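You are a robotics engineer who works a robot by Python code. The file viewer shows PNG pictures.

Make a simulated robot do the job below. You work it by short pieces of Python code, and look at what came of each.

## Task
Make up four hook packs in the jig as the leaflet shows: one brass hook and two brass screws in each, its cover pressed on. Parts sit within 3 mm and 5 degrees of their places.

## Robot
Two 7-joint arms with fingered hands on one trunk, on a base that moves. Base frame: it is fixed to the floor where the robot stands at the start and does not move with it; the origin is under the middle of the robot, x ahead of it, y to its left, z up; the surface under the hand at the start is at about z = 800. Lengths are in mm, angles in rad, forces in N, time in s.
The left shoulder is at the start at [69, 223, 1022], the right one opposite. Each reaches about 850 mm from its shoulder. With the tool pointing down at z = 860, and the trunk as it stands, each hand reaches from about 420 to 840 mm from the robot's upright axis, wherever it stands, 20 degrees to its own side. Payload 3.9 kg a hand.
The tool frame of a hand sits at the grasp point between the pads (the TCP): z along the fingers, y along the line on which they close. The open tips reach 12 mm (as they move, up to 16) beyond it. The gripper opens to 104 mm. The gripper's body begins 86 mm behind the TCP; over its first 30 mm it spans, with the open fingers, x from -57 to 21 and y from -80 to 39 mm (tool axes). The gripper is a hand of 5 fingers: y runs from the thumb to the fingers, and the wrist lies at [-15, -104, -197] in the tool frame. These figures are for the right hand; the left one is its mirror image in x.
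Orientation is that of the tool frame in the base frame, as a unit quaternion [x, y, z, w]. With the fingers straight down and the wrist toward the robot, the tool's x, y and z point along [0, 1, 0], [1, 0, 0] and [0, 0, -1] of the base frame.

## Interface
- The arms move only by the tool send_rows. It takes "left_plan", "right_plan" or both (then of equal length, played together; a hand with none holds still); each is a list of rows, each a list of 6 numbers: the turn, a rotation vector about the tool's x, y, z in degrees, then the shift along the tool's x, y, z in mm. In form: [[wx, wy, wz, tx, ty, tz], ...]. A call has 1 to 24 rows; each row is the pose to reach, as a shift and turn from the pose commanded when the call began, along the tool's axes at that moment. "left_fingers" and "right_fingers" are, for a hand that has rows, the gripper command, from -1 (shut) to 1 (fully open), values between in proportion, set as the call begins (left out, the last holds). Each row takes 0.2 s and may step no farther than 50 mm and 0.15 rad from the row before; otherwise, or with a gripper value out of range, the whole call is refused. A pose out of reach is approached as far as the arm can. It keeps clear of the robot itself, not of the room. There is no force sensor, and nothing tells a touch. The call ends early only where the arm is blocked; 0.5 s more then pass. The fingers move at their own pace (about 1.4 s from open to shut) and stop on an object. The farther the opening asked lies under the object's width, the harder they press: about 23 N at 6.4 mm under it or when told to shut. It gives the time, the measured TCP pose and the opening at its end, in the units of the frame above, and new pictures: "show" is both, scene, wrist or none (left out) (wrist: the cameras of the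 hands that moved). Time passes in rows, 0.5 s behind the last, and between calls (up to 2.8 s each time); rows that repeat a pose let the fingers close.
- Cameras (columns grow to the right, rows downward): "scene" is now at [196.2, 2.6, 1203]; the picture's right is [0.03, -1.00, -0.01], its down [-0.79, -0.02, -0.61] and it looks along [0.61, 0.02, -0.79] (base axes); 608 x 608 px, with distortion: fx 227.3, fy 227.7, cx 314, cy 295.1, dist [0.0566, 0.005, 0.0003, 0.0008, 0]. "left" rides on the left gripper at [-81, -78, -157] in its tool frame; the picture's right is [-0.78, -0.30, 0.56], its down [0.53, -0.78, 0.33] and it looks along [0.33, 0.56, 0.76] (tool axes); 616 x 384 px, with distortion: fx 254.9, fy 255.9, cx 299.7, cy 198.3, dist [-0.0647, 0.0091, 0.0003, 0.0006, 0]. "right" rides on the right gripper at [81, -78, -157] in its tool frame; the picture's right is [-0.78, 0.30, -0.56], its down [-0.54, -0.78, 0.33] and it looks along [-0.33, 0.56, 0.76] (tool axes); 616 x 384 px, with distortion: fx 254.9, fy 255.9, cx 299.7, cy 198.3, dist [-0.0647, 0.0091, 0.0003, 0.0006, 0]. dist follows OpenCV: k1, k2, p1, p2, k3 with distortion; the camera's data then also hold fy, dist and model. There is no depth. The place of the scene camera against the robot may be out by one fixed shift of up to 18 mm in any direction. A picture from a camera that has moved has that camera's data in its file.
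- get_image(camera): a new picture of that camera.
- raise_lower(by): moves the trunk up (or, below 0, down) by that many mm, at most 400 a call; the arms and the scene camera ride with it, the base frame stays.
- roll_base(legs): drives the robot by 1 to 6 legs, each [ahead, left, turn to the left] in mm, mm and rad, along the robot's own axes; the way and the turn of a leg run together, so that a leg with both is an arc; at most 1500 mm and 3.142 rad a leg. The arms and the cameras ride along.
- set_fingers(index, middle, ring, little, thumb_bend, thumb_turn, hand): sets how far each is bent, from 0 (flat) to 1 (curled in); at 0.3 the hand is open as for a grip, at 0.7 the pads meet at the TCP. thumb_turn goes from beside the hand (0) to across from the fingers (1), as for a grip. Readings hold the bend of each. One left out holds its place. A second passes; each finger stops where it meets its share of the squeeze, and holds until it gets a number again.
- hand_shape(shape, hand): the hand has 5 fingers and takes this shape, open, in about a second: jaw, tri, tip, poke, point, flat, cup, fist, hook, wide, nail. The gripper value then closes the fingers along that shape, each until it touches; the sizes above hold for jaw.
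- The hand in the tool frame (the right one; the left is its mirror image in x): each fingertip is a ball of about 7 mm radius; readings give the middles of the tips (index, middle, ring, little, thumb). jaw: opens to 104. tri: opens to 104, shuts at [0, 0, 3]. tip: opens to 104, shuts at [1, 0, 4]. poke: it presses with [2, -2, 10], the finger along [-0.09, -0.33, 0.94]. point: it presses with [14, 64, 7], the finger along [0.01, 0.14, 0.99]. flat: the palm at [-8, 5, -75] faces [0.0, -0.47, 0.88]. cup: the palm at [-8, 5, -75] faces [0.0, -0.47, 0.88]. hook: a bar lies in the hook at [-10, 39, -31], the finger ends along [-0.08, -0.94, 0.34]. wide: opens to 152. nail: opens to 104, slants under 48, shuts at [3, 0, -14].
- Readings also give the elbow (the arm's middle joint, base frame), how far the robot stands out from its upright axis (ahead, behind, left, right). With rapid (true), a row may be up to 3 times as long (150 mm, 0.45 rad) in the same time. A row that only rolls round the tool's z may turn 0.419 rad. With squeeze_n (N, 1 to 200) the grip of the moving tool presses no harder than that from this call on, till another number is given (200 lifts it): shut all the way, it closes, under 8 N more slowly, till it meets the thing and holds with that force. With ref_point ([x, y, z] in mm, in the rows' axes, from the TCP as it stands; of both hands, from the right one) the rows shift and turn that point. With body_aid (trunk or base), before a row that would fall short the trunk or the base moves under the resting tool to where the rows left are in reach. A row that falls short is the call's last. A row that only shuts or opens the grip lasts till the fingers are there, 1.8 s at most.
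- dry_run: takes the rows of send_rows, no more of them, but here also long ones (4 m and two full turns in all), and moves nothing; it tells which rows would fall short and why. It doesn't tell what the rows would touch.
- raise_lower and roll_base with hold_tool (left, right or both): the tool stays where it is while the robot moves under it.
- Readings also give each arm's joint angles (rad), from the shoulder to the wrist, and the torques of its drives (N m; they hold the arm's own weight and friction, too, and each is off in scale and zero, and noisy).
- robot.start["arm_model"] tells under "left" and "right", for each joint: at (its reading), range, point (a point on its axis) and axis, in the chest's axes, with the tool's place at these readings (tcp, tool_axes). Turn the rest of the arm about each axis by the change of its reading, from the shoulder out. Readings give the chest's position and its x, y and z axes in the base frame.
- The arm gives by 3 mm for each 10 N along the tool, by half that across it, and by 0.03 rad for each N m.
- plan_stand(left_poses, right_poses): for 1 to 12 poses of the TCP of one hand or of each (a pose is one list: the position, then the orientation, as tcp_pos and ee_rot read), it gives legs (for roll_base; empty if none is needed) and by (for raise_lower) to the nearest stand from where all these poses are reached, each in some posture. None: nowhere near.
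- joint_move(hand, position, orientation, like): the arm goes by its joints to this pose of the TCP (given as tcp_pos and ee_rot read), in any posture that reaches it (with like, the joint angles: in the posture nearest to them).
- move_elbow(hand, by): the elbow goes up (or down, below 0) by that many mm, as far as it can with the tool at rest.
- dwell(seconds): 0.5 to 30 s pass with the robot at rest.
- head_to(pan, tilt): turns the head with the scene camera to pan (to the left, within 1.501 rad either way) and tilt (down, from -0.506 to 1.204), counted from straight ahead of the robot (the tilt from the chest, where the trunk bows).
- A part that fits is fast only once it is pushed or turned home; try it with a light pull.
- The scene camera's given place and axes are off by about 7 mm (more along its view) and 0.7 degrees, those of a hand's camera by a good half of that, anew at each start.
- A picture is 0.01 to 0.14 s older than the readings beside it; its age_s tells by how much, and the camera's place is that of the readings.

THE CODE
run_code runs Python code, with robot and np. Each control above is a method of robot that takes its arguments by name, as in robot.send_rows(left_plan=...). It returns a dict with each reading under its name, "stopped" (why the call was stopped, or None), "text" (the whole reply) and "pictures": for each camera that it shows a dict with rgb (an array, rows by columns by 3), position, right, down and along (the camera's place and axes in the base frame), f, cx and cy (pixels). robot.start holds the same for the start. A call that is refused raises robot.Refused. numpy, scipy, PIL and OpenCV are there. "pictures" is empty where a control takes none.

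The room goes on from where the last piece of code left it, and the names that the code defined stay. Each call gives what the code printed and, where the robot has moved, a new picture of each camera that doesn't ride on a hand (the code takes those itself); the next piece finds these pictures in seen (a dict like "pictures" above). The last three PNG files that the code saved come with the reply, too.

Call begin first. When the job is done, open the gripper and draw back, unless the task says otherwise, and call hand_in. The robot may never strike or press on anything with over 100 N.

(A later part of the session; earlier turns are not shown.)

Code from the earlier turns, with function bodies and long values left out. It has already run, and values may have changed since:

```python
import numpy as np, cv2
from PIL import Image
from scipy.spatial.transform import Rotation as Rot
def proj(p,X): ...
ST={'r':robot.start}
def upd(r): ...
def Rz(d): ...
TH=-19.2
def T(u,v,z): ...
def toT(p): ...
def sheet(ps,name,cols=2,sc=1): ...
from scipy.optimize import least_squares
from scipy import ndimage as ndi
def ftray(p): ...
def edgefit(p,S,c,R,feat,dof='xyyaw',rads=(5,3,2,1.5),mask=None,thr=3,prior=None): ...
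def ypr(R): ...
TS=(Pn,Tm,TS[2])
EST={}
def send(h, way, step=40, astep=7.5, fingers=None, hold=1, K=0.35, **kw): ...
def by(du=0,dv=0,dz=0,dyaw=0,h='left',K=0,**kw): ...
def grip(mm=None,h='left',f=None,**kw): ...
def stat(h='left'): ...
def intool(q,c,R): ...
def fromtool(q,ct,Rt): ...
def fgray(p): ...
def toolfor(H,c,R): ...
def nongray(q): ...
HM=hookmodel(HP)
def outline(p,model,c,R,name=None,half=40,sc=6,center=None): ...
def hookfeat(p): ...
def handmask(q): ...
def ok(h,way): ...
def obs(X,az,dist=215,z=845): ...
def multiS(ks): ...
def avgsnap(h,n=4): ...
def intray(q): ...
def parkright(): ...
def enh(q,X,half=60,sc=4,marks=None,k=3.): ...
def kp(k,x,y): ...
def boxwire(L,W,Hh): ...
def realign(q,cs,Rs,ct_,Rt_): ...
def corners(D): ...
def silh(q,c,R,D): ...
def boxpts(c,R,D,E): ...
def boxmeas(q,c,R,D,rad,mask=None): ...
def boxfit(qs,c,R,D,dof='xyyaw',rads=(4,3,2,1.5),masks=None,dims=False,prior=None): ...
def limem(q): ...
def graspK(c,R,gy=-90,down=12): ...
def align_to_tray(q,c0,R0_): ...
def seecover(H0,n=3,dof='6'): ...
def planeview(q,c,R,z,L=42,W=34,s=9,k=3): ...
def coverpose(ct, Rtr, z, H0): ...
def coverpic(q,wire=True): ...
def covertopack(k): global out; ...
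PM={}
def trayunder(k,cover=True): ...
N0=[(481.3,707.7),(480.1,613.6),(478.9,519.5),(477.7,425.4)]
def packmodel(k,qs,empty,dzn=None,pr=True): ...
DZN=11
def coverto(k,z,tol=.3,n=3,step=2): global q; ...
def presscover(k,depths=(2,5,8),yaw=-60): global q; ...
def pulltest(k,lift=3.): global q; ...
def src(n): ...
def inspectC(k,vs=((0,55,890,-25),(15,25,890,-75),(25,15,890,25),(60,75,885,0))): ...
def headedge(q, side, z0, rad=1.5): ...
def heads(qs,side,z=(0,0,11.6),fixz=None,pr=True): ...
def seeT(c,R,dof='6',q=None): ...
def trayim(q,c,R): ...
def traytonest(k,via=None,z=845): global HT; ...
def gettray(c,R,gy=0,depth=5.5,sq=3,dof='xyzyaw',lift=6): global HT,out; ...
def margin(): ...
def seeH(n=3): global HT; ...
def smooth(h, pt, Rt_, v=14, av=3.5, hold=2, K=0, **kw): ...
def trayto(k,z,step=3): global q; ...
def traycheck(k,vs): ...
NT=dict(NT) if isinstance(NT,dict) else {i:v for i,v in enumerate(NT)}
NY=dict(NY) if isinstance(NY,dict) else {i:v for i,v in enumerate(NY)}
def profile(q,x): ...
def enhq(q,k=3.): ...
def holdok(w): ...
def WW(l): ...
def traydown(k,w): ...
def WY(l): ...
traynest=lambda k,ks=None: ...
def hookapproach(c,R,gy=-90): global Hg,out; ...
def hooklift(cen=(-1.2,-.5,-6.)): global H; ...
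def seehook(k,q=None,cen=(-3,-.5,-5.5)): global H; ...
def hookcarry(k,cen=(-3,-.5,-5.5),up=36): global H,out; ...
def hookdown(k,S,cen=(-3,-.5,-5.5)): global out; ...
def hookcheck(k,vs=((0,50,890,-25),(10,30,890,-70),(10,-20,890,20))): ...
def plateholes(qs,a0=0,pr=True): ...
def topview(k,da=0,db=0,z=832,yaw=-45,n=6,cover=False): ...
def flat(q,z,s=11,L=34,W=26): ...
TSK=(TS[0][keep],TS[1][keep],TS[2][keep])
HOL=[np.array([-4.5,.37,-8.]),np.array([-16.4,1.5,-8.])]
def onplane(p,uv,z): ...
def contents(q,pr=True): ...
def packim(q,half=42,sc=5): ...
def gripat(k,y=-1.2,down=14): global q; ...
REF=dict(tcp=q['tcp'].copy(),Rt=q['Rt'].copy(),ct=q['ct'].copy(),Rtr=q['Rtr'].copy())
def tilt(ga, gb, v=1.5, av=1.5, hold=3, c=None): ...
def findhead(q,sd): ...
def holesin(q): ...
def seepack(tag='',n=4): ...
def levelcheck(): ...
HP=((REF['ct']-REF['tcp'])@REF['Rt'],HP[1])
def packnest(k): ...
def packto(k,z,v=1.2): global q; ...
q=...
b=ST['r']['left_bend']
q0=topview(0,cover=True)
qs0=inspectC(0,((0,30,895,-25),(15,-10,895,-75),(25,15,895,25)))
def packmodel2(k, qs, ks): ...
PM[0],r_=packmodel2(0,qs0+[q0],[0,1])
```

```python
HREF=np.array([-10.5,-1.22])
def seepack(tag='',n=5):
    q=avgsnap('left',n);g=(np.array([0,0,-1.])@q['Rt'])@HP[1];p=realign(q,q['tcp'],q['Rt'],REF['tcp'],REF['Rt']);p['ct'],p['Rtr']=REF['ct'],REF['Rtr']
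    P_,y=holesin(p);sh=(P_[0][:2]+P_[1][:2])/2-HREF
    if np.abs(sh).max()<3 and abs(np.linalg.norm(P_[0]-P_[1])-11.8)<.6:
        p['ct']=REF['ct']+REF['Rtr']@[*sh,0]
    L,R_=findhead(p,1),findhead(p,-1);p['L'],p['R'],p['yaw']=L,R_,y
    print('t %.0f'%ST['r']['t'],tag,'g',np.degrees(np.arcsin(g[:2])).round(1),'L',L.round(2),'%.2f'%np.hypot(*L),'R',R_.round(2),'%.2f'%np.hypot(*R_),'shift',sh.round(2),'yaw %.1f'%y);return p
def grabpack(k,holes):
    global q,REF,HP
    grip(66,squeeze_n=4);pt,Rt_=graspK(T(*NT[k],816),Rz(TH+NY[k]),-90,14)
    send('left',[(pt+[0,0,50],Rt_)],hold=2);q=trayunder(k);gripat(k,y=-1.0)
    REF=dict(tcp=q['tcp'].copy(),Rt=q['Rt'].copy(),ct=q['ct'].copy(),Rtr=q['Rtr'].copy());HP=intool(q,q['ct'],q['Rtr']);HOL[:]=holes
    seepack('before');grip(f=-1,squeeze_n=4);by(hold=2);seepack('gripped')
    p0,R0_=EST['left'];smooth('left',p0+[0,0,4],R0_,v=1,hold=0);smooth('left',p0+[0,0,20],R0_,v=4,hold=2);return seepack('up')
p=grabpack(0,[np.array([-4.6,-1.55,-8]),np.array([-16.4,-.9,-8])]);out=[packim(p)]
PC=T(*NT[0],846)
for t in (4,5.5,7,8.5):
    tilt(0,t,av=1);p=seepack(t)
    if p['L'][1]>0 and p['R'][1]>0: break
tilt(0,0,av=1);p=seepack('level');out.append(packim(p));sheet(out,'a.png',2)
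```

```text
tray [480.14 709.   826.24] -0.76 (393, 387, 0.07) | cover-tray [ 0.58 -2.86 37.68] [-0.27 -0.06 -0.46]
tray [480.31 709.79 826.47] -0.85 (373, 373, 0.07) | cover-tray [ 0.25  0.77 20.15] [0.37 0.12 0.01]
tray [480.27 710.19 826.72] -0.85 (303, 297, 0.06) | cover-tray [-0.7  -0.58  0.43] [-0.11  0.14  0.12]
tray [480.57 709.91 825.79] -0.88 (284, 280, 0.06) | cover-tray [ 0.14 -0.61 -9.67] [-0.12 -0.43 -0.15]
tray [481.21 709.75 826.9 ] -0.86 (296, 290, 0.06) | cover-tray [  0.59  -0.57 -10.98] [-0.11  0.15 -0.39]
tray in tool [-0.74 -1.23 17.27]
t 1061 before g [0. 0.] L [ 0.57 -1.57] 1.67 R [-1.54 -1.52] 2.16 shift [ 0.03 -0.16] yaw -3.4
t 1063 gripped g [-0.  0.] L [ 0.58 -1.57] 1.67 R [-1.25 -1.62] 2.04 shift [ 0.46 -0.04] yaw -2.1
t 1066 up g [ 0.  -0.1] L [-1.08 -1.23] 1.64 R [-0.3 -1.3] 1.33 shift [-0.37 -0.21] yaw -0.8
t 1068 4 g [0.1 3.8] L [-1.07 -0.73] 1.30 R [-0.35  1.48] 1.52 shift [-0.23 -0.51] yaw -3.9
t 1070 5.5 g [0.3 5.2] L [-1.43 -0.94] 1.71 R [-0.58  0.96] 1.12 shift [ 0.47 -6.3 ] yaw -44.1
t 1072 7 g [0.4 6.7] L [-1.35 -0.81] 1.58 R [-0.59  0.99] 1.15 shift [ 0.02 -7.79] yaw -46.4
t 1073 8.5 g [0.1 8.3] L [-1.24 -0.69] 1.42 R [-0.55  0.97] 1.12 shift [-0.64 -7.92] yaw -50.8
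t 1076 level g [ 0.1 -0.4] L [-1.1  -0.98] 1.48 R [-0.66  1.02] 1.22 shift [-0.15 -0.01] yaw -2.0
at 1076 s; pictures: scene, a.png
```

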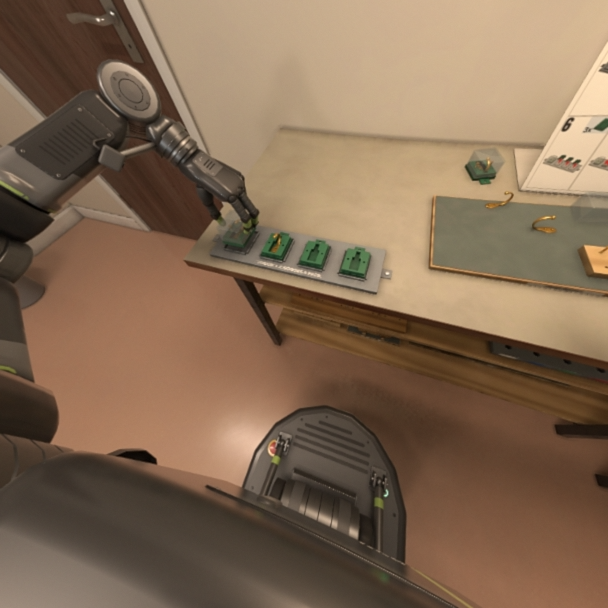

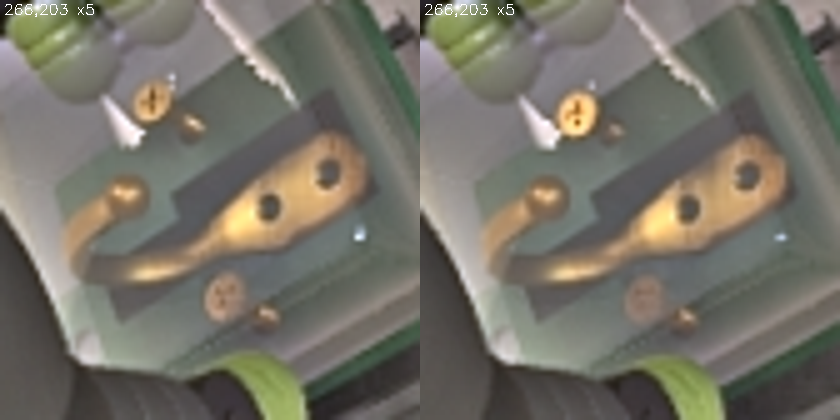

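```python
def setpack(k):
    global q
    q=packnest(k);packto(k,21,3);packto(k,17,1.5);packto(k,14,1);e=toT(q['c']-q['cn']);seepack('low')
    p0,R0_=EST['left'];dz=e[2]-10.3;n=int(dz/.25)
    send('left',[(p0+T(-.6*e[0],-.6*e[1],0)*min(1,i/4)-[0,0,dz*i/n],R0_) for i in range(1,n+1)],hold=2,K=0)
    q=packnest(k);p=seepack('down');return p
def letgo():
    grip(53,squeeze_n=2);by(hold=1);grip(64);by(hold=1);p=seepack('open');by(dz=20,step=4);by(dz=30,step=10)
S2=(TS[0][:-24],TS[1][:-24],TS[2][:-24])
def refit(q):
    m=ndi.binary_dilation((hookfeat(q)>.5)|q['hm'],iterations=1)
    c,R,st=edgefit(q,S2,q['ct'],q['Rtr'],ftray(q),mask=m,rads=(3,2,1.5),dof='xyyaw',thr=1.2);q['ct'],q['Rtr']=c,R;return q
def measurepack(k,cover=True):
    qs=[refit(topview(k,da,db,cover=cover)) for da,db in ((0,0),(25,0),(0,-25))]
    o={}
    for sd in (1,-1):
        zs=np.array([findhead(q,sd) for q in qs]);o[sd]=np.median(zs,0);print('screw',sd,zs.round(2).tolist(),'off %.2f'%np.hypot(*o[sd]))
    for q in qs:
        HOL[:]=[np.array([-4.5,-.7,-8.]),np.array([-16.3,-.4,-8.])];P_,y=holesin(q);print('hook holes',P_[0][:2].round(2),P_[1][:2].round(2),'yaw %.1f'%y)
    sheet([flat(q,-8,7) for q in qs],'a.png',3);return qs
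p=setpack(0)
```

```text
nest [480.16 709.68 814.91] -0.62 (163, 157, 0.05) | tray-nest [ 0.56 -1.52 28.76] [0.02 0.06 0.41]
nest [480.68 709.15 813.7 ] -0.7 (149, 145, 0.06) | tray-nest [ 0.38  0.43 21.65] [ 0.06 -0.01 -0.1 ]
nest [481.65 709.86 815.7 ] -0.68 (147, 147, 0.06) | tray-nest [ 0.26 -0.49 17.52] [ 0.04 -0.04 -0.05]
nest [480.91 708.48 815.33] -0.72 (112, 109, 0.05) | tray-nest [-0.08 -0.31 13.36] [ 0.04  0.02 -0.15]
t 1081 low g [0.  0.2] L [-1.17 -1.18] 1.67 R [-0.59  0.91] 1.08 shift [-0.22  0.1 ] yaw -1.7
nest [480.57 709.64 815.07] -0.66 (104, 100, 0.04) | tray-nest [-0.19 -0.07 11.06] [0.06 0.04 0.01]
t 1084 down g [ 0. -0.] L [-1.74 -1.6 ] 2.37 R [-1.48  0.53] 1.57 shift [0.79 0.38] yaw -2.6
at 1084 s; pictures: scene
```

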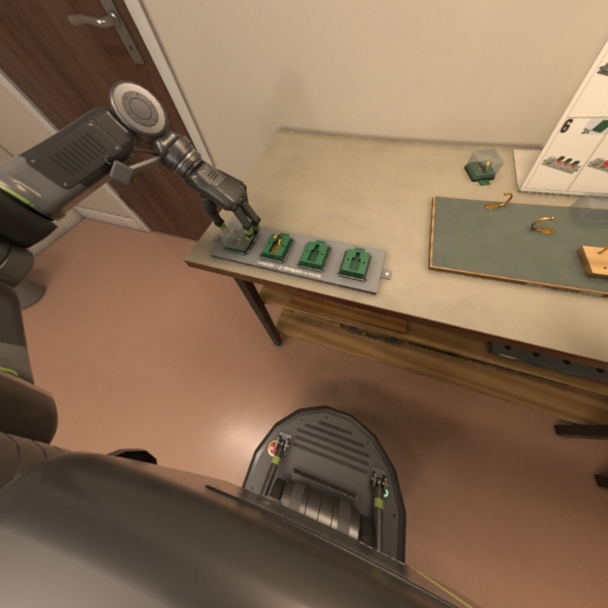

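```python
letgo();qs=measurepack(0)
```

```text
t 1086 open g [-0.1  0. ] L [-1.89 -1.52] 2.43 R [-1.47  0.4 ] 1.53 shift [1.  0.2] yaw -1.9
tray [481.11 709.56 827.2 ] -0.91 (436, 412, 0.09)
tray [482.15 708.92 825.09] -1.04 (303, 294, 0.11)
tray [481.81 709.07 826.13] -0.98 (367, 355, 0.08)
screw 1 [[-1.57, -1.87], [-1.6, -1.87], [-1.0, -3.0]] off 2.44
screw -1 [[-1.42, 0.61], [-1.52, 0.54], [-1.32, 0.61]] off 1.55
hook holes [-4.79 -0.89] [-16.05  -0.93] yaw 0.2
hook holes [-5.24 -1.45] [-16.24  -1.04] yaw -2.1
hook holes [-4.2  -1.58] [-15.9   -0.99] yaw -2.9
at 1093 s; pictures: scene, a.png
```

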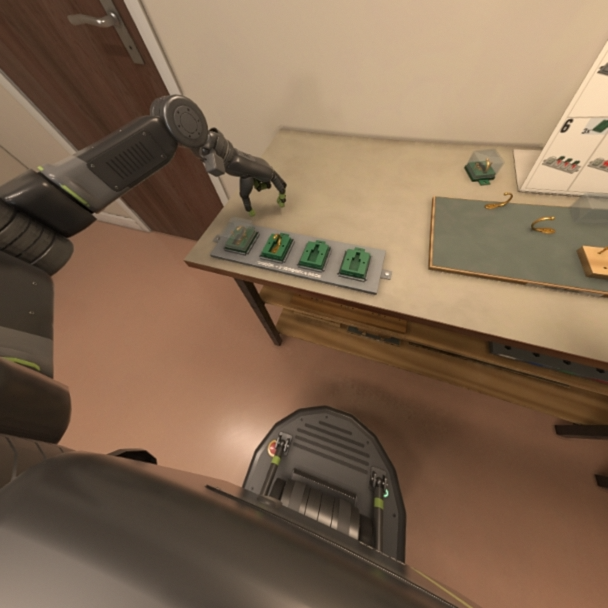

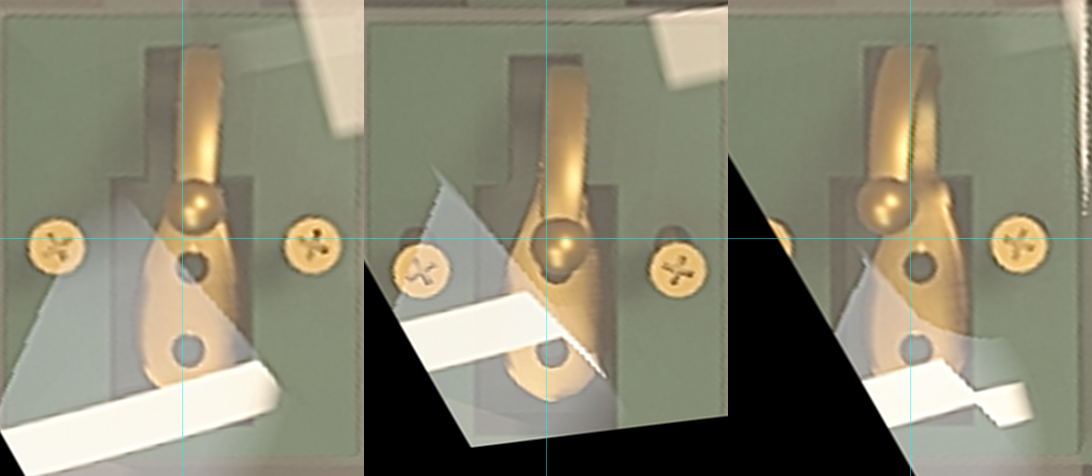

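```python
def seepack(tag='',n=5):
    q=avgsnap('left',n);g=(np.array([0,0,-1.])@q['Rt'])@HP[1];p=realign(q,q['tcp'],q['Rt'],REF['tcp'],REF['Rt']);p['ct'],p['Rtr']=REF['ct'],REF['Rtr'];p['hm']=handmask(p)
    L,R_=findhead(p,1),findhead(p,-1);p['L'],p['R']=L,R_
    m=ndi.binary_dilation((hookfeat(p)>.5)|p['hm'],iterations=1)
    ct,Rtr,st=edgefit(p,S2,REF['ct'],REF['Rtr'],ftray(p),mask=m,rads=(2.5,1.5,1.5),dof='xy',thr=.8);sh=((ct-REF['ct'])@REF['Rtr'])[:2]
    print('t %.0f'%ST['r']['t'],tag,'g',np.degrees(np.arcsin(g[:2])).round(1),'raw L',L.round(2),'R',R_.round(2),'tray shift',sh.round(2),st[1],'| L',(L-sh).round(2),'R',(R_-sh).round(2));return p
PM[0],r_=packmodel2(0,qs,[0,1]);NT[0]=(481.5,709.0);NY[0]=-.95
p=grabpack(0,HOL);out=[packim(p)]
PC=T(*NT[0],862)
tilt(0,0);p=seepack('level')
tilt(9,9,av=1.5);p=seepack('9,9');out.append(packim(p))
tilt(16,16,av=1.5);p=seepack('16,16')
for i in range(3): upd(robot.dwell(seconds=5));p=seepack('16,16')
out.append(packim(p));tilt(9,9,av=1.5);p=seepack('9,9');tilt(1,1,av=1);p=seepack('1,1');out.append(packim(p));sheet(out,'a.png',2)
```

```text
[ -0.55  -0.43 -11.    -0.07] (260, 235, 0.13) (135, 133, 0.14)
    [ -0.23  -0.49 -11.    -0.11] (158, 153, 0.12) (110, 110, 0.11)
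    [ -0.42  -0.42 -11.     0.13] (223, 218, 0.12) (112, 107, 0.1)
tray [480.24 709.28 826.34] -0.66 (388, 372, 0.08) | cover-tray [ 0.11 -0.74 38.98] [-0.47 -0.17 -0.2 ]
tray [481.77 708.12 827.07] -0.66 (352, 339, 0.07) | cover-tray [-0.58 -0.76 18.8 ] [ 0.13  0.11 -0.17]
tray [481.29 709.34 826.71] -0.67 (307, 297, 0.07) | cover-tray [-0.39 -0.54  0.32] [ 0.14  0.03 -0.13]
tray [482.68 710.14 826.51] -0.51 (285, 276, 0.07) | cover-tray [  0.38   1.1  -10.08] [-0.37 -0.39  0.02]
tray [481.21 710.36 826.6 ] -0.56 (283, 276, 0.07) | cover-tray [  0.03  -0.99 -10.43] [ 0.14  0.16 -0.13]
tray in tool [-0.17 -1.7  17.82]
t 1100 before g [ 0. -0.] raw L [-2.64 -1.97] R [-2.15 -0.01] tray shift [-1.15 -0.08] 122 | L [-1.49 -1.89] R [-1.    0.08]
t 1102 gripped g [-0. -0.] raw L [-2.61 -2.  ] R [-2.22 -2.19] tray shift [-1.16 -0.17] 105 | L [-1.44 -1.83] R [-1.06 -2.02]
t 1105 up g [-0.1  0. ] raw L [-2.79 -1.93] R [-2.22 -2.14] tray shift [-1.48 -0.22] 101 | L [-1.31 -1.71] R [-0.74 -1.92]
t 1106 level g [0.  0.1] raw L [-2.85 -1.95] R [-2.26 -2.09] tray shift [-1.47 -0.23] 101 | L [-1.38 -1.71] R [-0.78 -1.86]
t 1109 9,9 g [9.3 8.8] raw L [-0.56 -1.67] R [0.03 0.33] tray shift [-1.26 -0.26] 107 | L [ 0.7  -1.41] R [1.28 0.59]
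t 1112 16,16 g [15.7 15.6] raw L [-0.55 -1.48] R [-0.03  0.39] tray shift [-1.2  -0.28] 99 | L [ 0.65 -1.2 ] R [1.18 0.67]
t 1117 16,16 g [15.6 15.6] raw L [-0.52 -0.95] R [-0.04  0.39] tray shift [-1.21 -0.27] 102 | L [ 0.69 -0.69] R [1.17 0.65]
t 1122 16,16 g [15.6 15.6] raw L [-0.54  0.4 ] R [-0.04  0.4 ] tray shift [-1.24 -0.25] 104 | L [0.7  0.66] R [1.2  0.66]
t 1127 16,16 g [15.7 15.6] raw L [-0.54  0.36] R [-0.04  0.41] tray shift [-1.23 -0.26] 103 | L [0.69 0.62] R [1.19 0.67]
t 1130 9,9 g [9.  9.1] raw L [-0.53  0.35] R [-0.    0.34] tray shift [-1.27 -0.24] 112 | L [0.74 0.6 ] R [1.27 0.58]
t 1134 1,1 g [1.1 0.7] raw L [-0.63  0.36] R [-0.01  0.29] tray shift [-1.44 -0.16] 108 | L [0.8  0.52] R [1.42 0.45]
at 1134 s; pictures: scene, a.png
```

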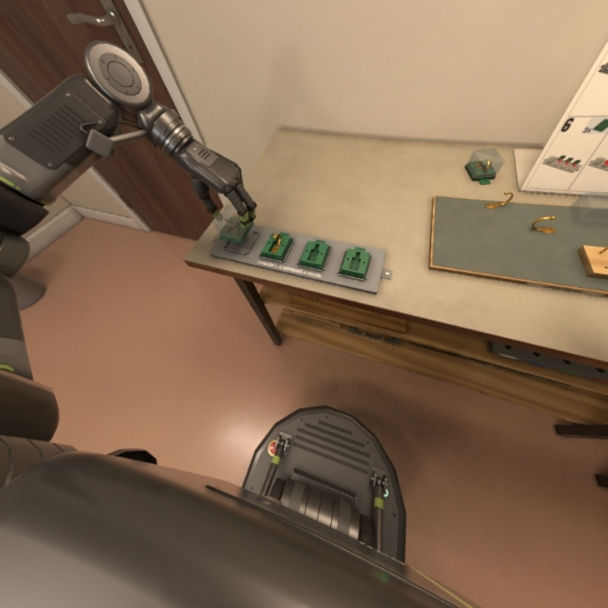

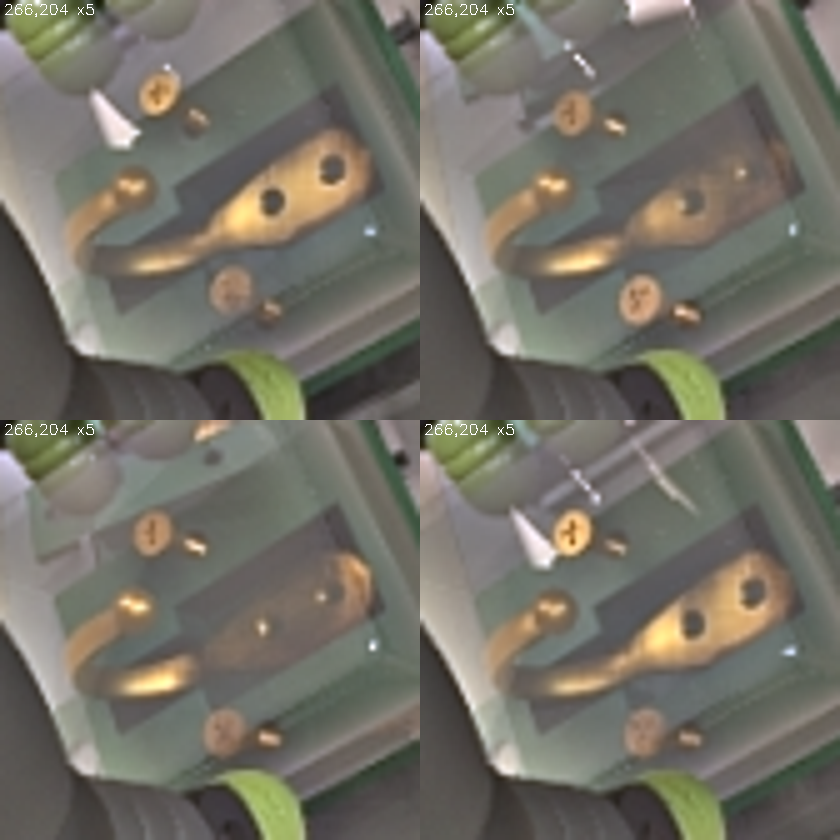

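```python
PC=T(590,620,872);tilt(2,2,av=1);p=seepack('2,2');out=[]
print(ok('left',[toolfor(HP,PC,Rz(TH+NY[0])@Rot.from_rotvec([-t,8,0],degrees=True).as_matrix()) for t in (20,40)]))
for t in (20,25,29,32):
    tilt(7,t,av=1.5);p=seepack(t);upd(robot.dwell(seconds=2));p=seepack(t);out.append(packim(p))
    if min(p['L'][1],p['R'][1])>.75: break
sheet(out,'a.png',2)
```

```text
t 1141 2,2 g [1.8 1.8] raw L [-0.57  0.37] R [0.1  0.28] tray shift [-1.28 -0.17] 100 | L [0.71 0.54] R [1.38 0.46]
True
t 1145 20 g [ 6.9 19.5] raw L [-0.56  0.43] R [-0.06  0.41] tray shift [-1.27 -0.23] 105 | L [0.71 0.66] R [1.21 0.65]
t 1147 20 g [ 6.9 19.5] raw L [-0.54  0.46] R [-0.03  0.41] tray shift [-1.27 -0.23] 104 | L [0.73 0.69] R [1.24 0.64]
t 1149 25 g [ 6.6 24.8] raw L [-0.58  0.48] R [-0.01  0.39] tray shift [-1.23 -0.27] 98 | L [0.65 0.75] R [1.22 0.66]
t 1151 25 g [ 6.6 24.8] raw L [-0.58  0.47] R [-0.02  0.42] tray shift [-1.22 -0.26] 97 | L [0.64 0.73] R [1.2  0.69]
t 1153 29 g [ 6.8 28.6] raw L [-0.57  0.49] R [-0.    0.42] tray shift [-1.21 -0.25] 98 | L [0.64 0.74] R [1.21 0.67]
t 1155 29 g [ 6.8 28.5] raw L [-0.56  0.51] R [-0.    0.39] tray shift [-1.22 -0.25] 98 | L [0.66 0.76] R [1.22 0.64]
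t 1156 32 g [ 6.6 31.7] raw L [-0.64  0.52] R [0.02 0.43] tray shift [-1.24 -0.24] 96 | L [0.6  0.76] R [1.26 0.67]
t 1158 32 g [ 6.6 31.7] raw L [-0.63  0.56] R [0.01 0.43] tray shift [-1.24 -0.23] 97 | L [0.61 0.79] R [1.24 0.66]
at 1158 s; pictures: scene, a.png
```

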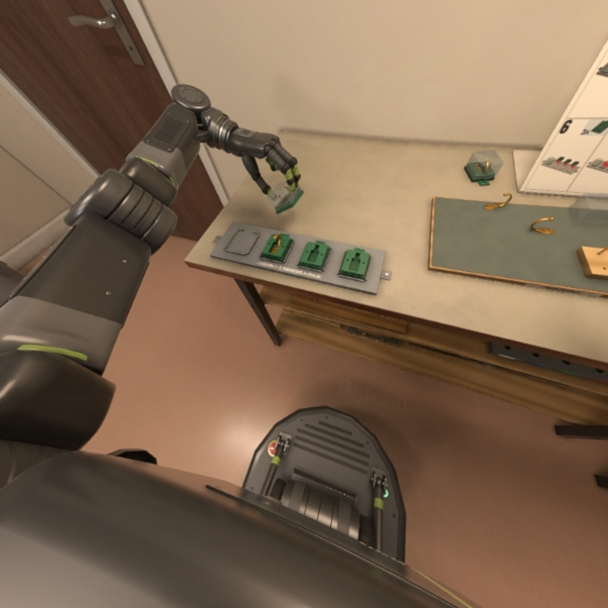

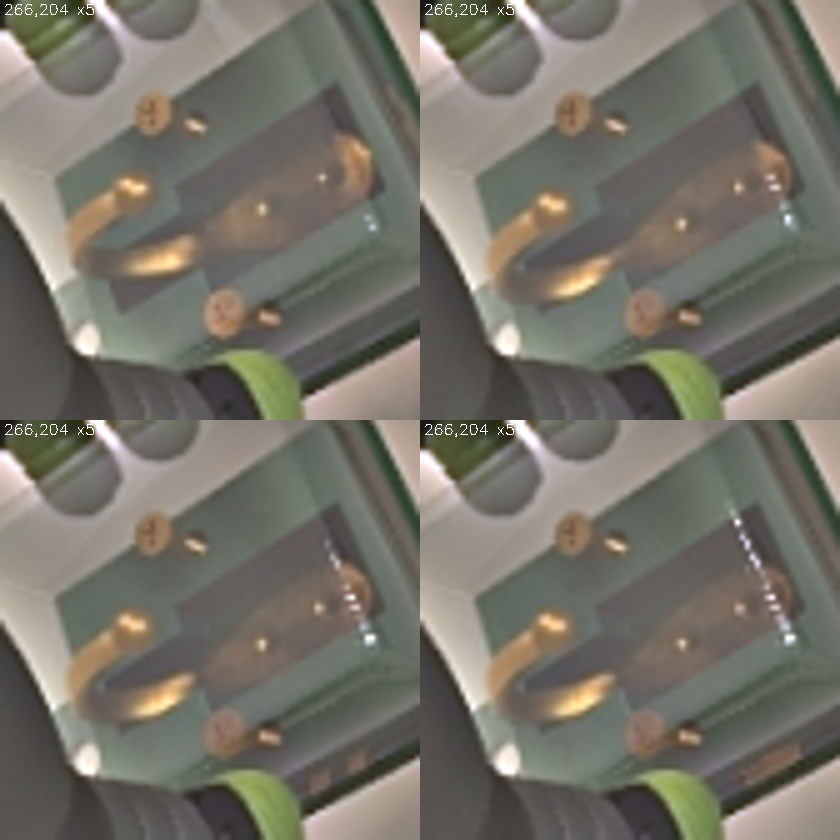

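```python
print(ok('left',[toolfor(HP,PC,Rz(TH+NY[0])@Rot.from_rotvec([-t,7,0],degrees=True).as_matrix()) for t in (45,60)]))
out=[]
for t in (36,40,44,48):
    tilt(7,t,av=1.5);p=seepack(t);upd(robot.dwell(seconds=2));p=seepack(t);out.append(packim(p))
    if max(p['L'][1],p['R'][1])>.85: break
sheet(out,'a.png',2);stat()
```

```text
DRY: left hand would fall short: row 1, 2 (row 1: the arm is stretched; short by 2.0 mm and 0.052 rad; the last pose is in reach with the trunk moved by -100.0 mm; with body_aid the robot looks for a place from which the rows are in reach)
False
t 1160 36 g [ 6.4 35.6] raw L [-0.55  0.53] R [0.   0.41] tray shift [-1.25 -0.17] 98 | L [0.69 0.7 ] R [1.25 0.59]
t 1162 36 g [ 6.5 35.6] raw L [-0.54  0.54] R [0.04 0.43] tray shift [-1.24 -0.17] 100 | L [0.7 0.7] R [1.28 0.6 ]
t 1164 40 g [ 6.4 39.5] raw L [-0.51  0.57] R [0.04 0.48] tray shift [-1.22 -0.2 ] 99 | L [0.72 0.78] R [1.26 0.69]
t 1166 40 g [ 6.4 39.5] raw L [-0.53  0.56] R [0.02 0.51] tray shift [-1.22 -0.19] 99 | L [0.68 0.75] R [1.24 0.71]
numpy/_core/fromnumeric.py:3860: RuntimeWarning: Mean of empty slice.
  return _methods._mean(a, axis=axis, dtype=dtype,
numpy/_core/_methods.py:144: RuntimeWarning: invalid value encountered in scalar divide
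  ret = ret.dtype.type(ret / rcount)
t 1167 44 g [ 6.3 43.6] raw L [-2.5 -3. ] R [ 3.  -3.5] tray shift [-0.   -1.86] 0 | L [-2.5  -1.14] R [ 3.   -1.64]
t 1169 44 g [ 6.4 43.6] raw L [-2.5  0. ] R [0.5 2. ] tray shift [0. 0.] 0 | L [-2.5  0. ] R [0.5 2. ]
cmd [592.47 631.06 885.86] err [-1.19  0.53  1.24] [ 0.26  0.12 -0.01] w 50.0 tips [[-9.2, 30.6, 3.2], [8.8, 31.2, 3.9], [0.0, -33.9, 2.8]]
at 1169 s; pictures: scene, a.png
```

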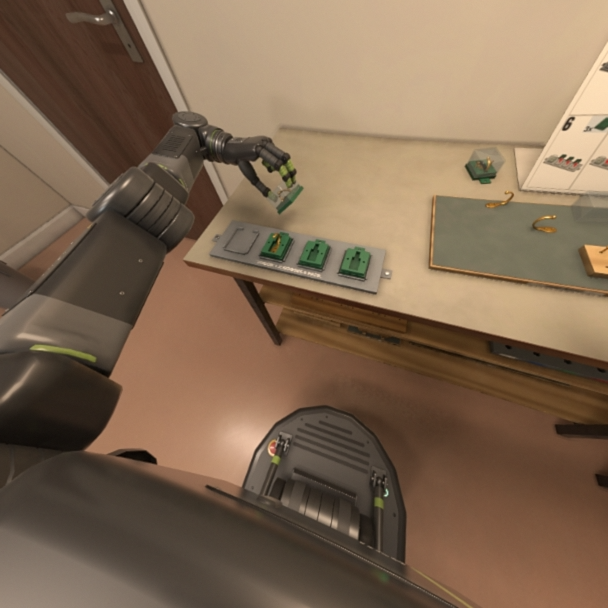

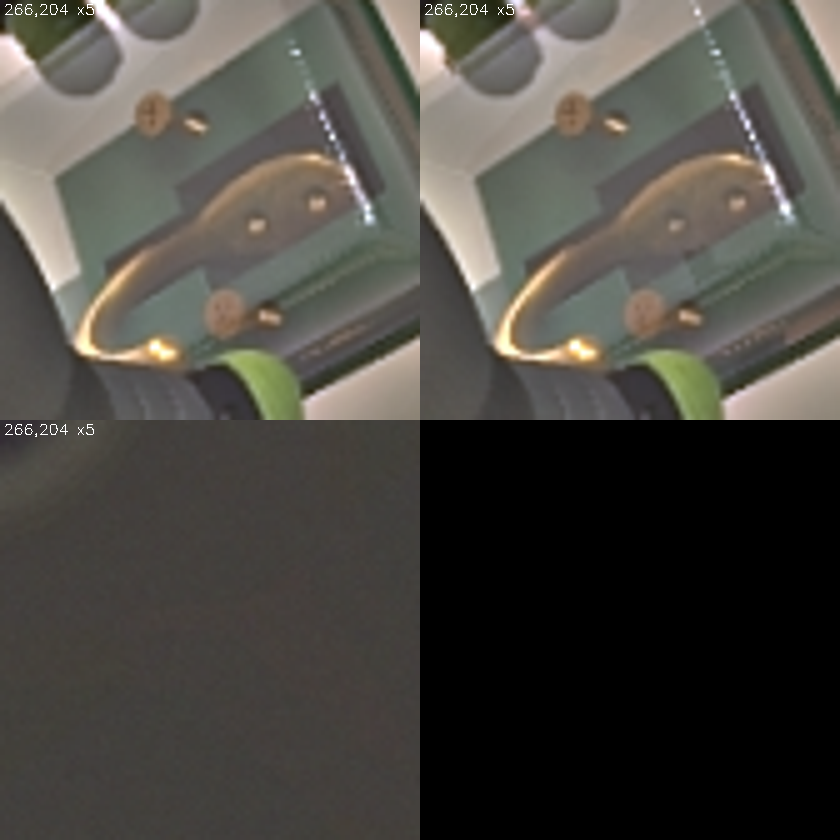

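```python
out=[]
for t in (30,12,0):
    tilt(3,t,av=2);p=seepack(t);out.append(packim(p))
sheet(out,'a.png',3)
```

```text
t 1172 30 g [ 2.7 29.9] raw L [-0.51  0.55] R [0.   0.51] tray shift [-1.22 -0.11] 95 | L [0.71 0.67] R [1.22 0.62]
t 1176 12 g [ 3.  12.1] raw L [-0.5   0.52] R [-0.04  0.55] tray shift [-1.27 -0.11] 103 | L [0.78 0.64] R [1.24 0.66]
t 1178 0 g [ 2.9 -0.1] raw L [-0.53  0.53] R [0.07 0.47] tray shift [-1.28 -0.12] 102 | L [0.75 0.65] R [1.35 0.59]
at 1178 s; pictures: scene, a.png
```

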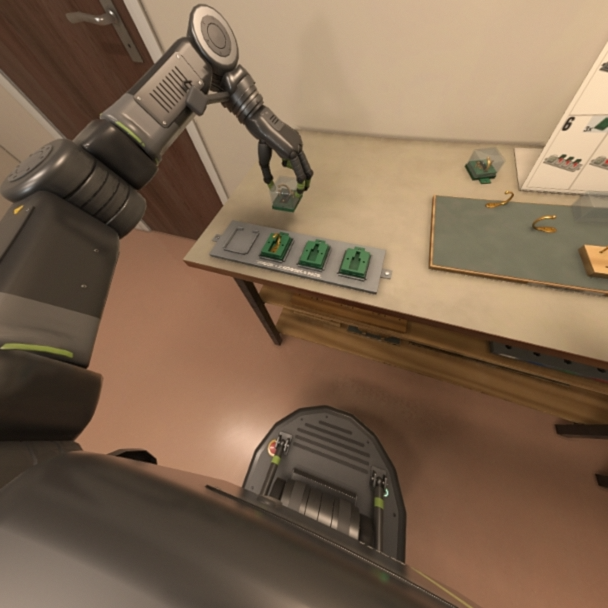

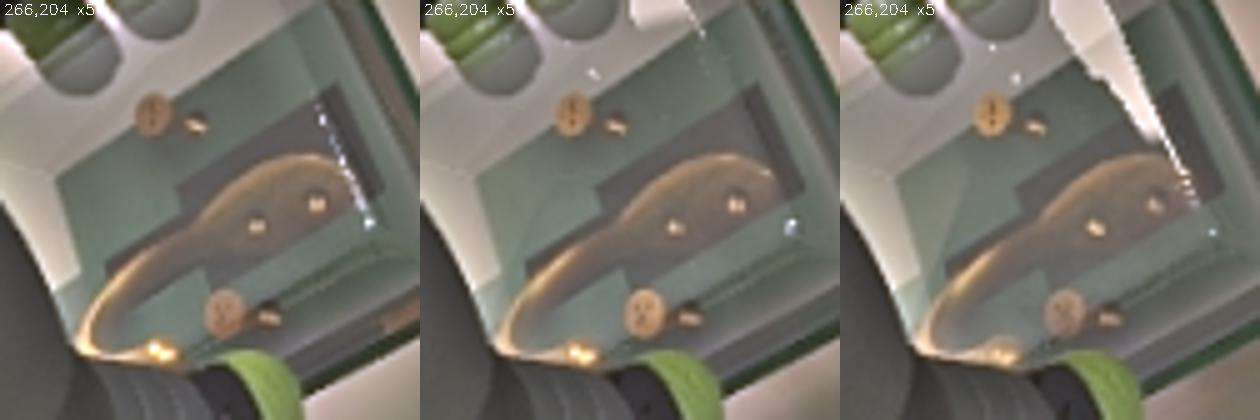

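```python
def ballpx(p):
    # brass mass near the upright ball's place versus the rolled place
    f=p['f32']+8;F=np.clip((f[...,0]/f[...,2]-1.35)/.5,0,1);uv=proj(p,p['ct']+p['Rtr']@[1.5,0,23])[0];u,v=int(uv[0]),int(uv[1]);return F[v-5:v+6,u-5:u+6].sum()
out=[]
for t in (6,10,13,16,19,22,25):
    tilt(1,-t,av=1.2);p=seepack(-t);b=ballpx(p);print('   ball',b)
    if b>15: break
out.append(packim(p));tilt(1,-2,av=1.5);p=seepack('back');out.append(packim(p));sheet(out,'a.png',2)
```

```text
t 1181 -6 g [ 1.2 -5.9] raw L [-0.56 -1.44] R [ 0.09 -2.14] tray shift [-1.28  0.01] 99 | L [ 0.72 -1.45] R [ 1.36 -2.15]
   ball 0.0
t 1182 -10 g [  1.1 -10.1] raw L [-0.58 -1.48] R [ 0.03 -2.16] tray shift [-1.27 -0.17] 89 | L [ 0.69 -1.31] R [ 1.3  -1.99]
   ball 0.0
t 1184 -13 g [  1.1 -13.2] raw L [-0.58 -1.53] R [-0.02 -2.15] tray shift [-1.29 -0.21] 93 | L [ 0.71 -1.32] R [ 1.27 -1.93]
   ball 0.0
t 1186 -16 g [  0.9 -15.8] raw L [-0.6  -1.51] R [ 0.09 -2.17] tray shift [-1.29 -0.15] 97 | L [ 0.68 -1.36] R [ 1.37 -2.02]
   ball 0.0
t 1187 -19 g [  1.2 -19.2] raw L [-0.57 -1.58] R [ 0.8  -1.74] tray shift [-1.3  -0.18] 99 | L [ 0.73 -1.41] R [ 2.1  -1.56]
   ball 0.0
t 1188 -22 g [  1.  -22.2] raw L [-0.59 -1.55] R [ 1.03 -1.8 ] tray shift [-1.3 -0.2] 93 | L [ 0.71 -1.35] R [ 2.33 -1.6 ]
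   ball 0.0
t 1190 -25 g [  1.1 -25.3] raw L [-0.61 -1.58] R [ 0.63 -1.63] tray shift [-1.25 -0.18] 92 | L [ 0.64 -1.4 ] R [ 1.88 -1.45]
   ball 0.0
t 1195 back g [ 0.9 -2. ] raw L [-0.59 -1.5 ] R [ 0.19 -2.17] tray shift [-1.32 -0.1 ] 97 | L [ 0.73 -1.41] R [ 1.51 -2.07]
at 1195 s; pictures: scene, a.png
```

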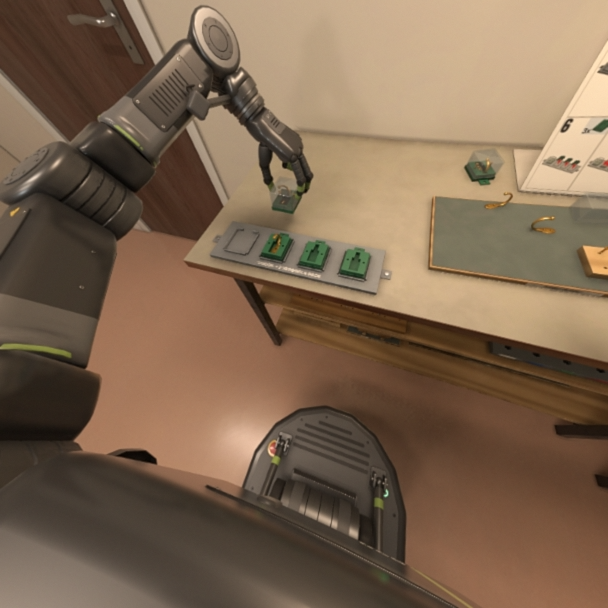

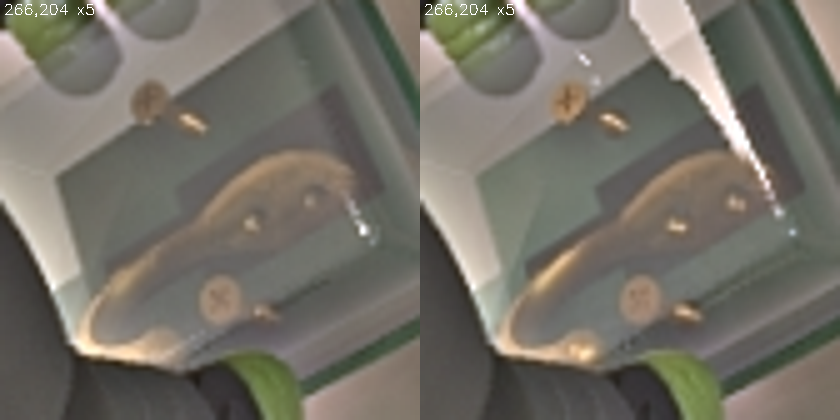

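```python
def hookmap(p):
    f=p['f32'][204:288,266:350]+8;F=np.log(f[...,0]/f[...,1]);return F-np.median(F)
out=[];tilt(0,-24,av=3);p=seepack(-24);F0=hookmap(p)
for t in (27,30,33,36,39,42):
    tilt(0,-t,av=1.0);p=seepack(-t);F=hookmap(p);cc=np.corrcoef(F.ravel(),F0.ravel())[0,1];print('   corr',cc.round(2));F0=F
    if cc<.8: break
out.append(packim(p));tilt(1,-2,av=2);p=seepack('back');out.append(packim(p));sheet(out,'a.png',2)
```

```text
t 1198 -24 g [  0.2 -24.1] raw L [-0.63 -1.61] R [ 2. -2.] tray shift [-1.25 -0.2 ] 91 | L [ 0.62 -1.4 ] R [ 3.25 -1.8 ]
t 1200 -27 g [  0.3 -27.2] raw L [-0.62 -1.62] R [ 2. -2.] tray shift [-1.23 -0.18] 94 | L [ 0.61 -1.44] R [ 3.23 -1.82]
   corr 0.99
t 1202 -30 g [  0.1 -30. ] raw L [-0.6  -1.68] R [ 2. -2.] tray shift [-1.15 -0.22] 97 | L [ 0.55 -1.46] R [ 3.15 -1.78]
   corr 0.99
t 1204 -33 g [  0.1 -33.1] raw L [-0.62 -1.68] R [ 4.01 -3.23] tray shift [-1.21 -0.2 ] 98 | L [ 0.59 -1.48] R [ 5.22 -3.03]
   corr 0.99
t 1205 -36 g [  0.  -36.1] raw L [-0.67 -1.72] R [-0.64 -2.14] tray shift [-1.23 -0.13] 94 | L [ 0.56 -1.6 ] R [ 0.59 -2.02]
   corr 0.99
t 1207 -39 g [  0.1 -39.1] raw L [-0.7  -1.76] R [ 0.14 -2.17] tray shift [-1.35 -0.11] 97 | L [ 0.65 -1.64] R [ 1.49 -2.05]
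   corr 0.99
t 1209 -42 g [  0.1 -42.1] raw L [-0.69 -1.77] R [ 0.  -2.2] tray shift [-1.33 -0.04] 99 | L [ 0.64 -1.74] R [ 1.33 -2.17]
   corr 0.99
t 1216 back g [ 1.  -2.3] raw L [-0.65 -1.7 ] R [-0.05 -2.27] tray shift [-1.4  -0.07] 104 | L [ 0.75 -1.63] R [ 1.35 -2.19]
at 1216 s; pictures: scene, a.png
```

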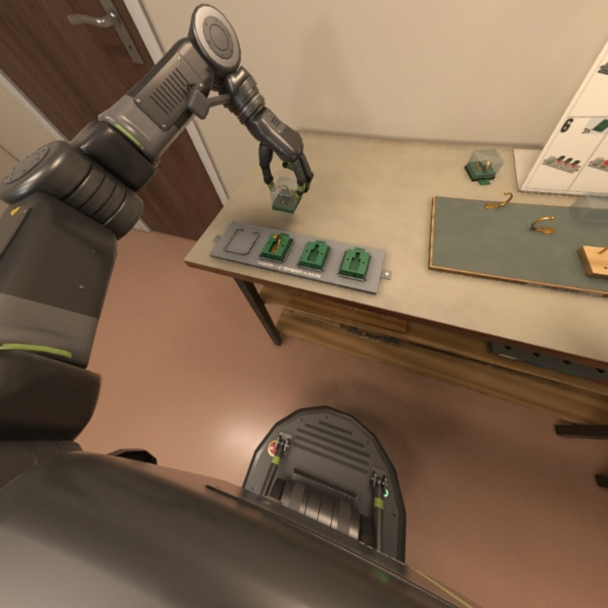

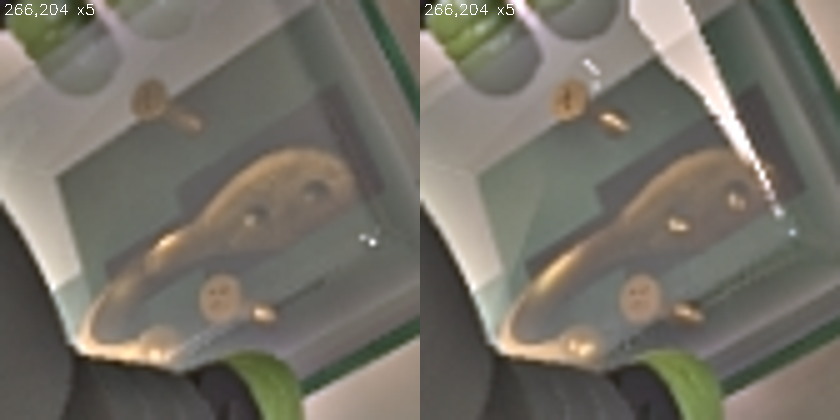

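```python
tilt(0,0);p=seepack('level',8);pL=p;qL=avgsnap('left',2);cP,RP=fromtool(qL,*HP)
ims=[];QR=[]
for az in (-90,-135):
    p_,R_=obs(cP,az,200,885);pc=EST['right'][0]
    way=[(p_+[0,0,20],R_),(p_,R_)]
    print(toT(p_),ok('right',way))
    if ok('right',way):
        send('right',way,step=30,hold=2);q=avgsnap('right',6);QR.append(q);ims.append(enh(q,cP+[0,0,8],42,7,None,1.6))
ims.append(packim(pL,42,7));sheet(ims,'a.png',2)
```

```text
t 1218 level g [ 0.1 -0.2] raw L [-0.68 -1.7 ] R [ 0.18 -2.37] tray shift [-1.4  -0.09] 100 | L [ 0.72 -1.61] R [ 1.58 -2.29]
DRY: right hand would fall short: row 1, 2 (row 1: the arm is stretched; short by 60.0 mm and 0.105 rad; no clear posture reaches the last pose from here; it does with the base 100.0 mm ahead and 0.0 to the left and the trunk moved by -150.0; it does with the tool turned by [-0.175, -0.489, 0.0] rad about the base axes; with body_aid the robot looks for a place from which the rows are in reach)
[669.97 498.89 885.  ] False
DRY: right hand would fall short: row 1, 2 (row 1: the arm is stretched; short by 60.0 mm and 0.105 rad; no clear posture reaches the last pose from here; it does with the base 100.0 mm ahead and 0.0 to the left and the trunk moved by -150.0; it does with the tool turned by [-0.175, -0.489, 0.0] rad about the base axes; with body_aid the robot looks for a place from which the rows are in reach)
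[559.98 477.34 885.  ] True
at 1221 s; pictures: scene, a.png
```

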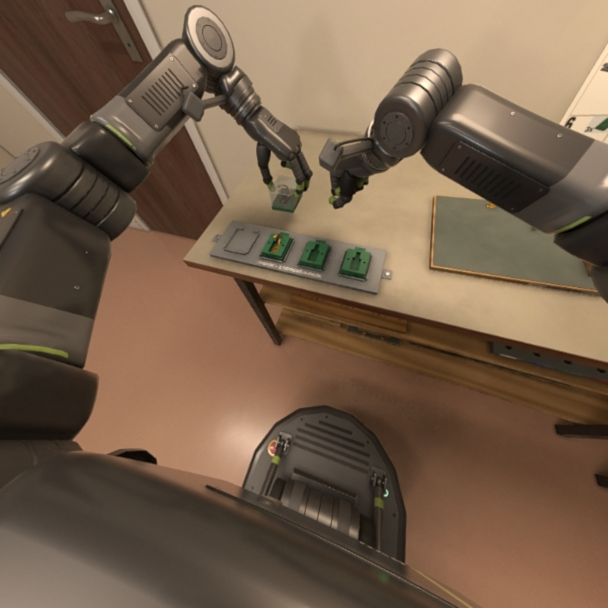

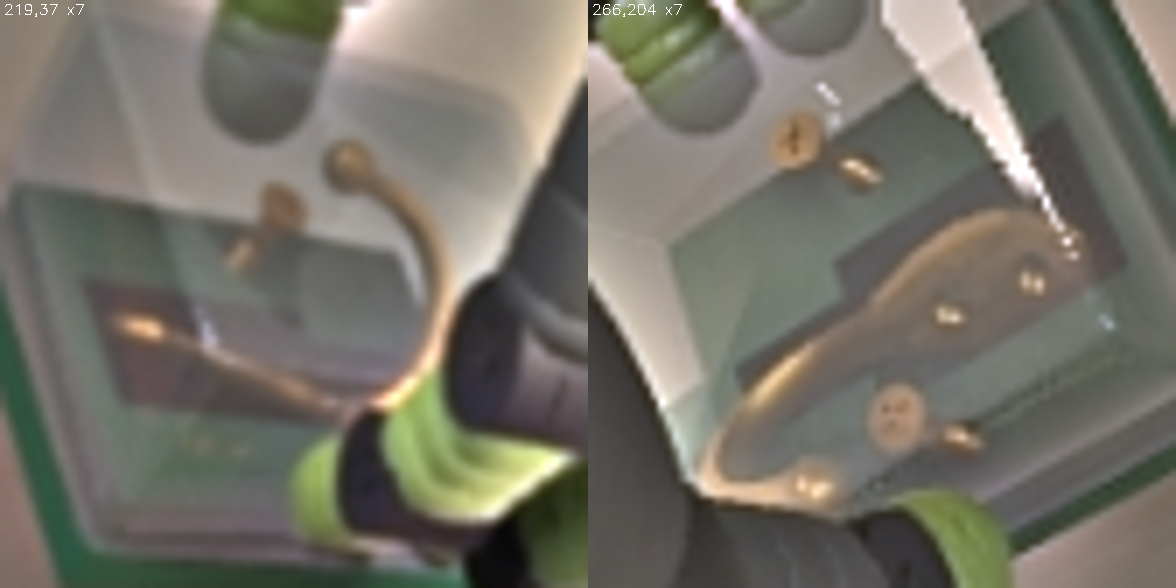

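```python
qR=QR[0];f=qR['f32']
m=ndi.binary_dilation((f[...,0]/(f[...,1]+1)>1.25)|(f[...,2]<.55*f[...,1])|(f.max(2)<50),iterations=2)
cP2=cP+RP@[-1.4,-.1,0]
c2,R2,st=edgefit(qR,S2,cP2,RP,ftray(qR),mask=m,rads=(6,4,2.5,1.5),dof='xy',thr=.8);print(toT(c2-cP2),st)
qR['ct'],qR['Rtr']=c2,R2;pL['ct']=REF['ct']+REF['Rtr']@[-1.4,-.1,0]
V=[intray(pL),intray(qR)]
def px7(o,x,y): return np.array([o[0]+(x+.5)/7-.5,o[1]+(y+.5)/7-.5])
obsv=[(0,[1.5,0,32.7],px7((266,204),811-588,482)),(1,[1.5,0,32.7],px7((219,37),349,165)),(0,[-4.8,0,2.2],px7((266,204),945-588,305)),(0,[-16.6,0,2.2],px7((266,204),1028-588,272))]
ball=HM[1][-1].mean(0);print('ball',ball)
obsv=[(i,ball if X[2]>30 else np.array(X),uv) for i,X,uv in obsv]
def res(z):
    R=Rot.from_rotvec(z[3:],degrees=True).as_matrix();return np.r_[np.concatenate([proj(V[i],R@X+z[:3])[0]-uv for i,X,uv in obsv]),(z[2]+5)*.05]
s_=least_squares(res,[2,3,-5,-45,0,0]);z=s_.x;print(z,np.abs(s_.fun).max());Rh=Rot.from_rotvec(z[3:],degrees=True).as_matrix()
for nm,X in (('ball',ball),('tip',[-24.3,0,1.7]),('plate +b',[-13,8.3,1]),('plate -b',[-13,-8.3,1]),('neck',[6,0,1.7]),('curve low',[15,0,5]),('curve mid',[21,0,17]),('com',[2,0,11])): print(nm,(Rh@X+z[:3]).round(1))
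sheet([outline(v,HM,z[:3],Rh,half=42,sc=6) for v in V],'a.png',2)
```

```text
[ 1.15 -3.16  0.  ] (90, 87, 0.08)
ball [ 2.49 -0.   32.84]
[  3.39  -2.19  -7.24 -42.72   3.75  -7.75] 0.6792858302641775
ball [ 9.4 19.5 16.8]
tip [-20.5   2.5  -5.7]
plate +b [ -8.5   6.4 -12. ]
plate -b [-10.2  -5.7  -0.7]
neck [ 9.5 -1.9 -6.1]
curve low [18.8 -1.  -3.7]
curve mid [26.   6.2  5. ]
com [6.6 4.9 0.8]
at 1221 s; pictures: a.png
```

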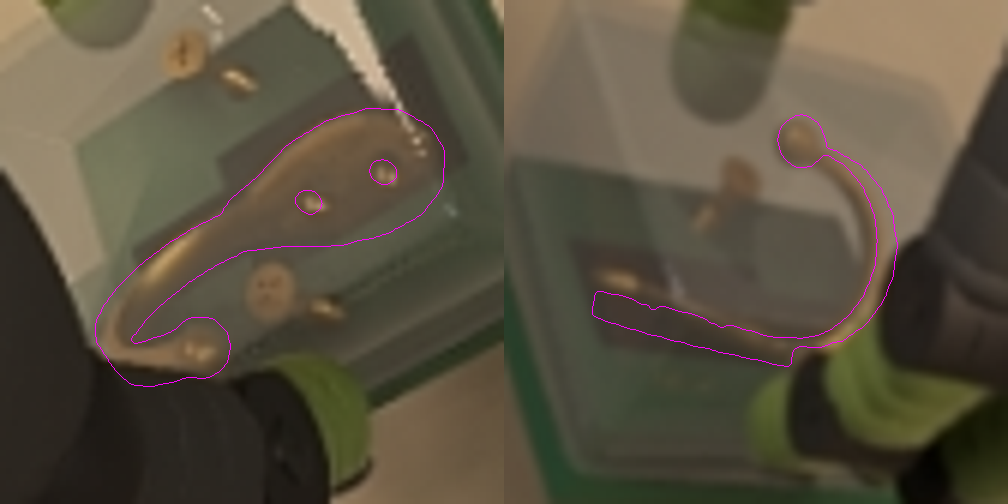

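```python
parkright()
def Rtilt(ga,gb): return Rz(TH+NY[0])@Rot.from_rotvec([-gb,ga,0],degrees=True).as_matrix()
print(ok('left',[toolfor(HP,PC,Rtilt(*g)) for g in ((-20,-15),(-42,-15))]))
out=[];tilt(-22,-15,av=2.5);p=seepack('start');F0=hookmap(p);out.append(packim(p))
for t in (26,30,34,38):
    tilt(-t,-15,av=1.2);p=seepack(-t);F=hookmap(p);cc=np.corrcoef(F.ravel(),F0.ravel())[0,1];print('   corr',cc.round(2));F0=F
    if cc<.9: break
out.append(packim(p));sheet(out,'a.png',2)
```

```text
True
t 1228 start g [-21.5 -14.6] raw L [-1.95 -1.96] R [-0.6  -2.18] tray shift [-0.71  0.08] 94 | L [-1.25 -2.04] R [ 0.11 -2.26]
t 1230 -26 g [-25.5 -14.8] raw L [-2.68 -1.96] R [-3.5 -2.5] tray shift [-1.09  0.04] 91 | L [-1.59 -2.  ] R [-2.41 -2.54]
   corr 0.87
at 1230 s; pictures: scene, a.png
```

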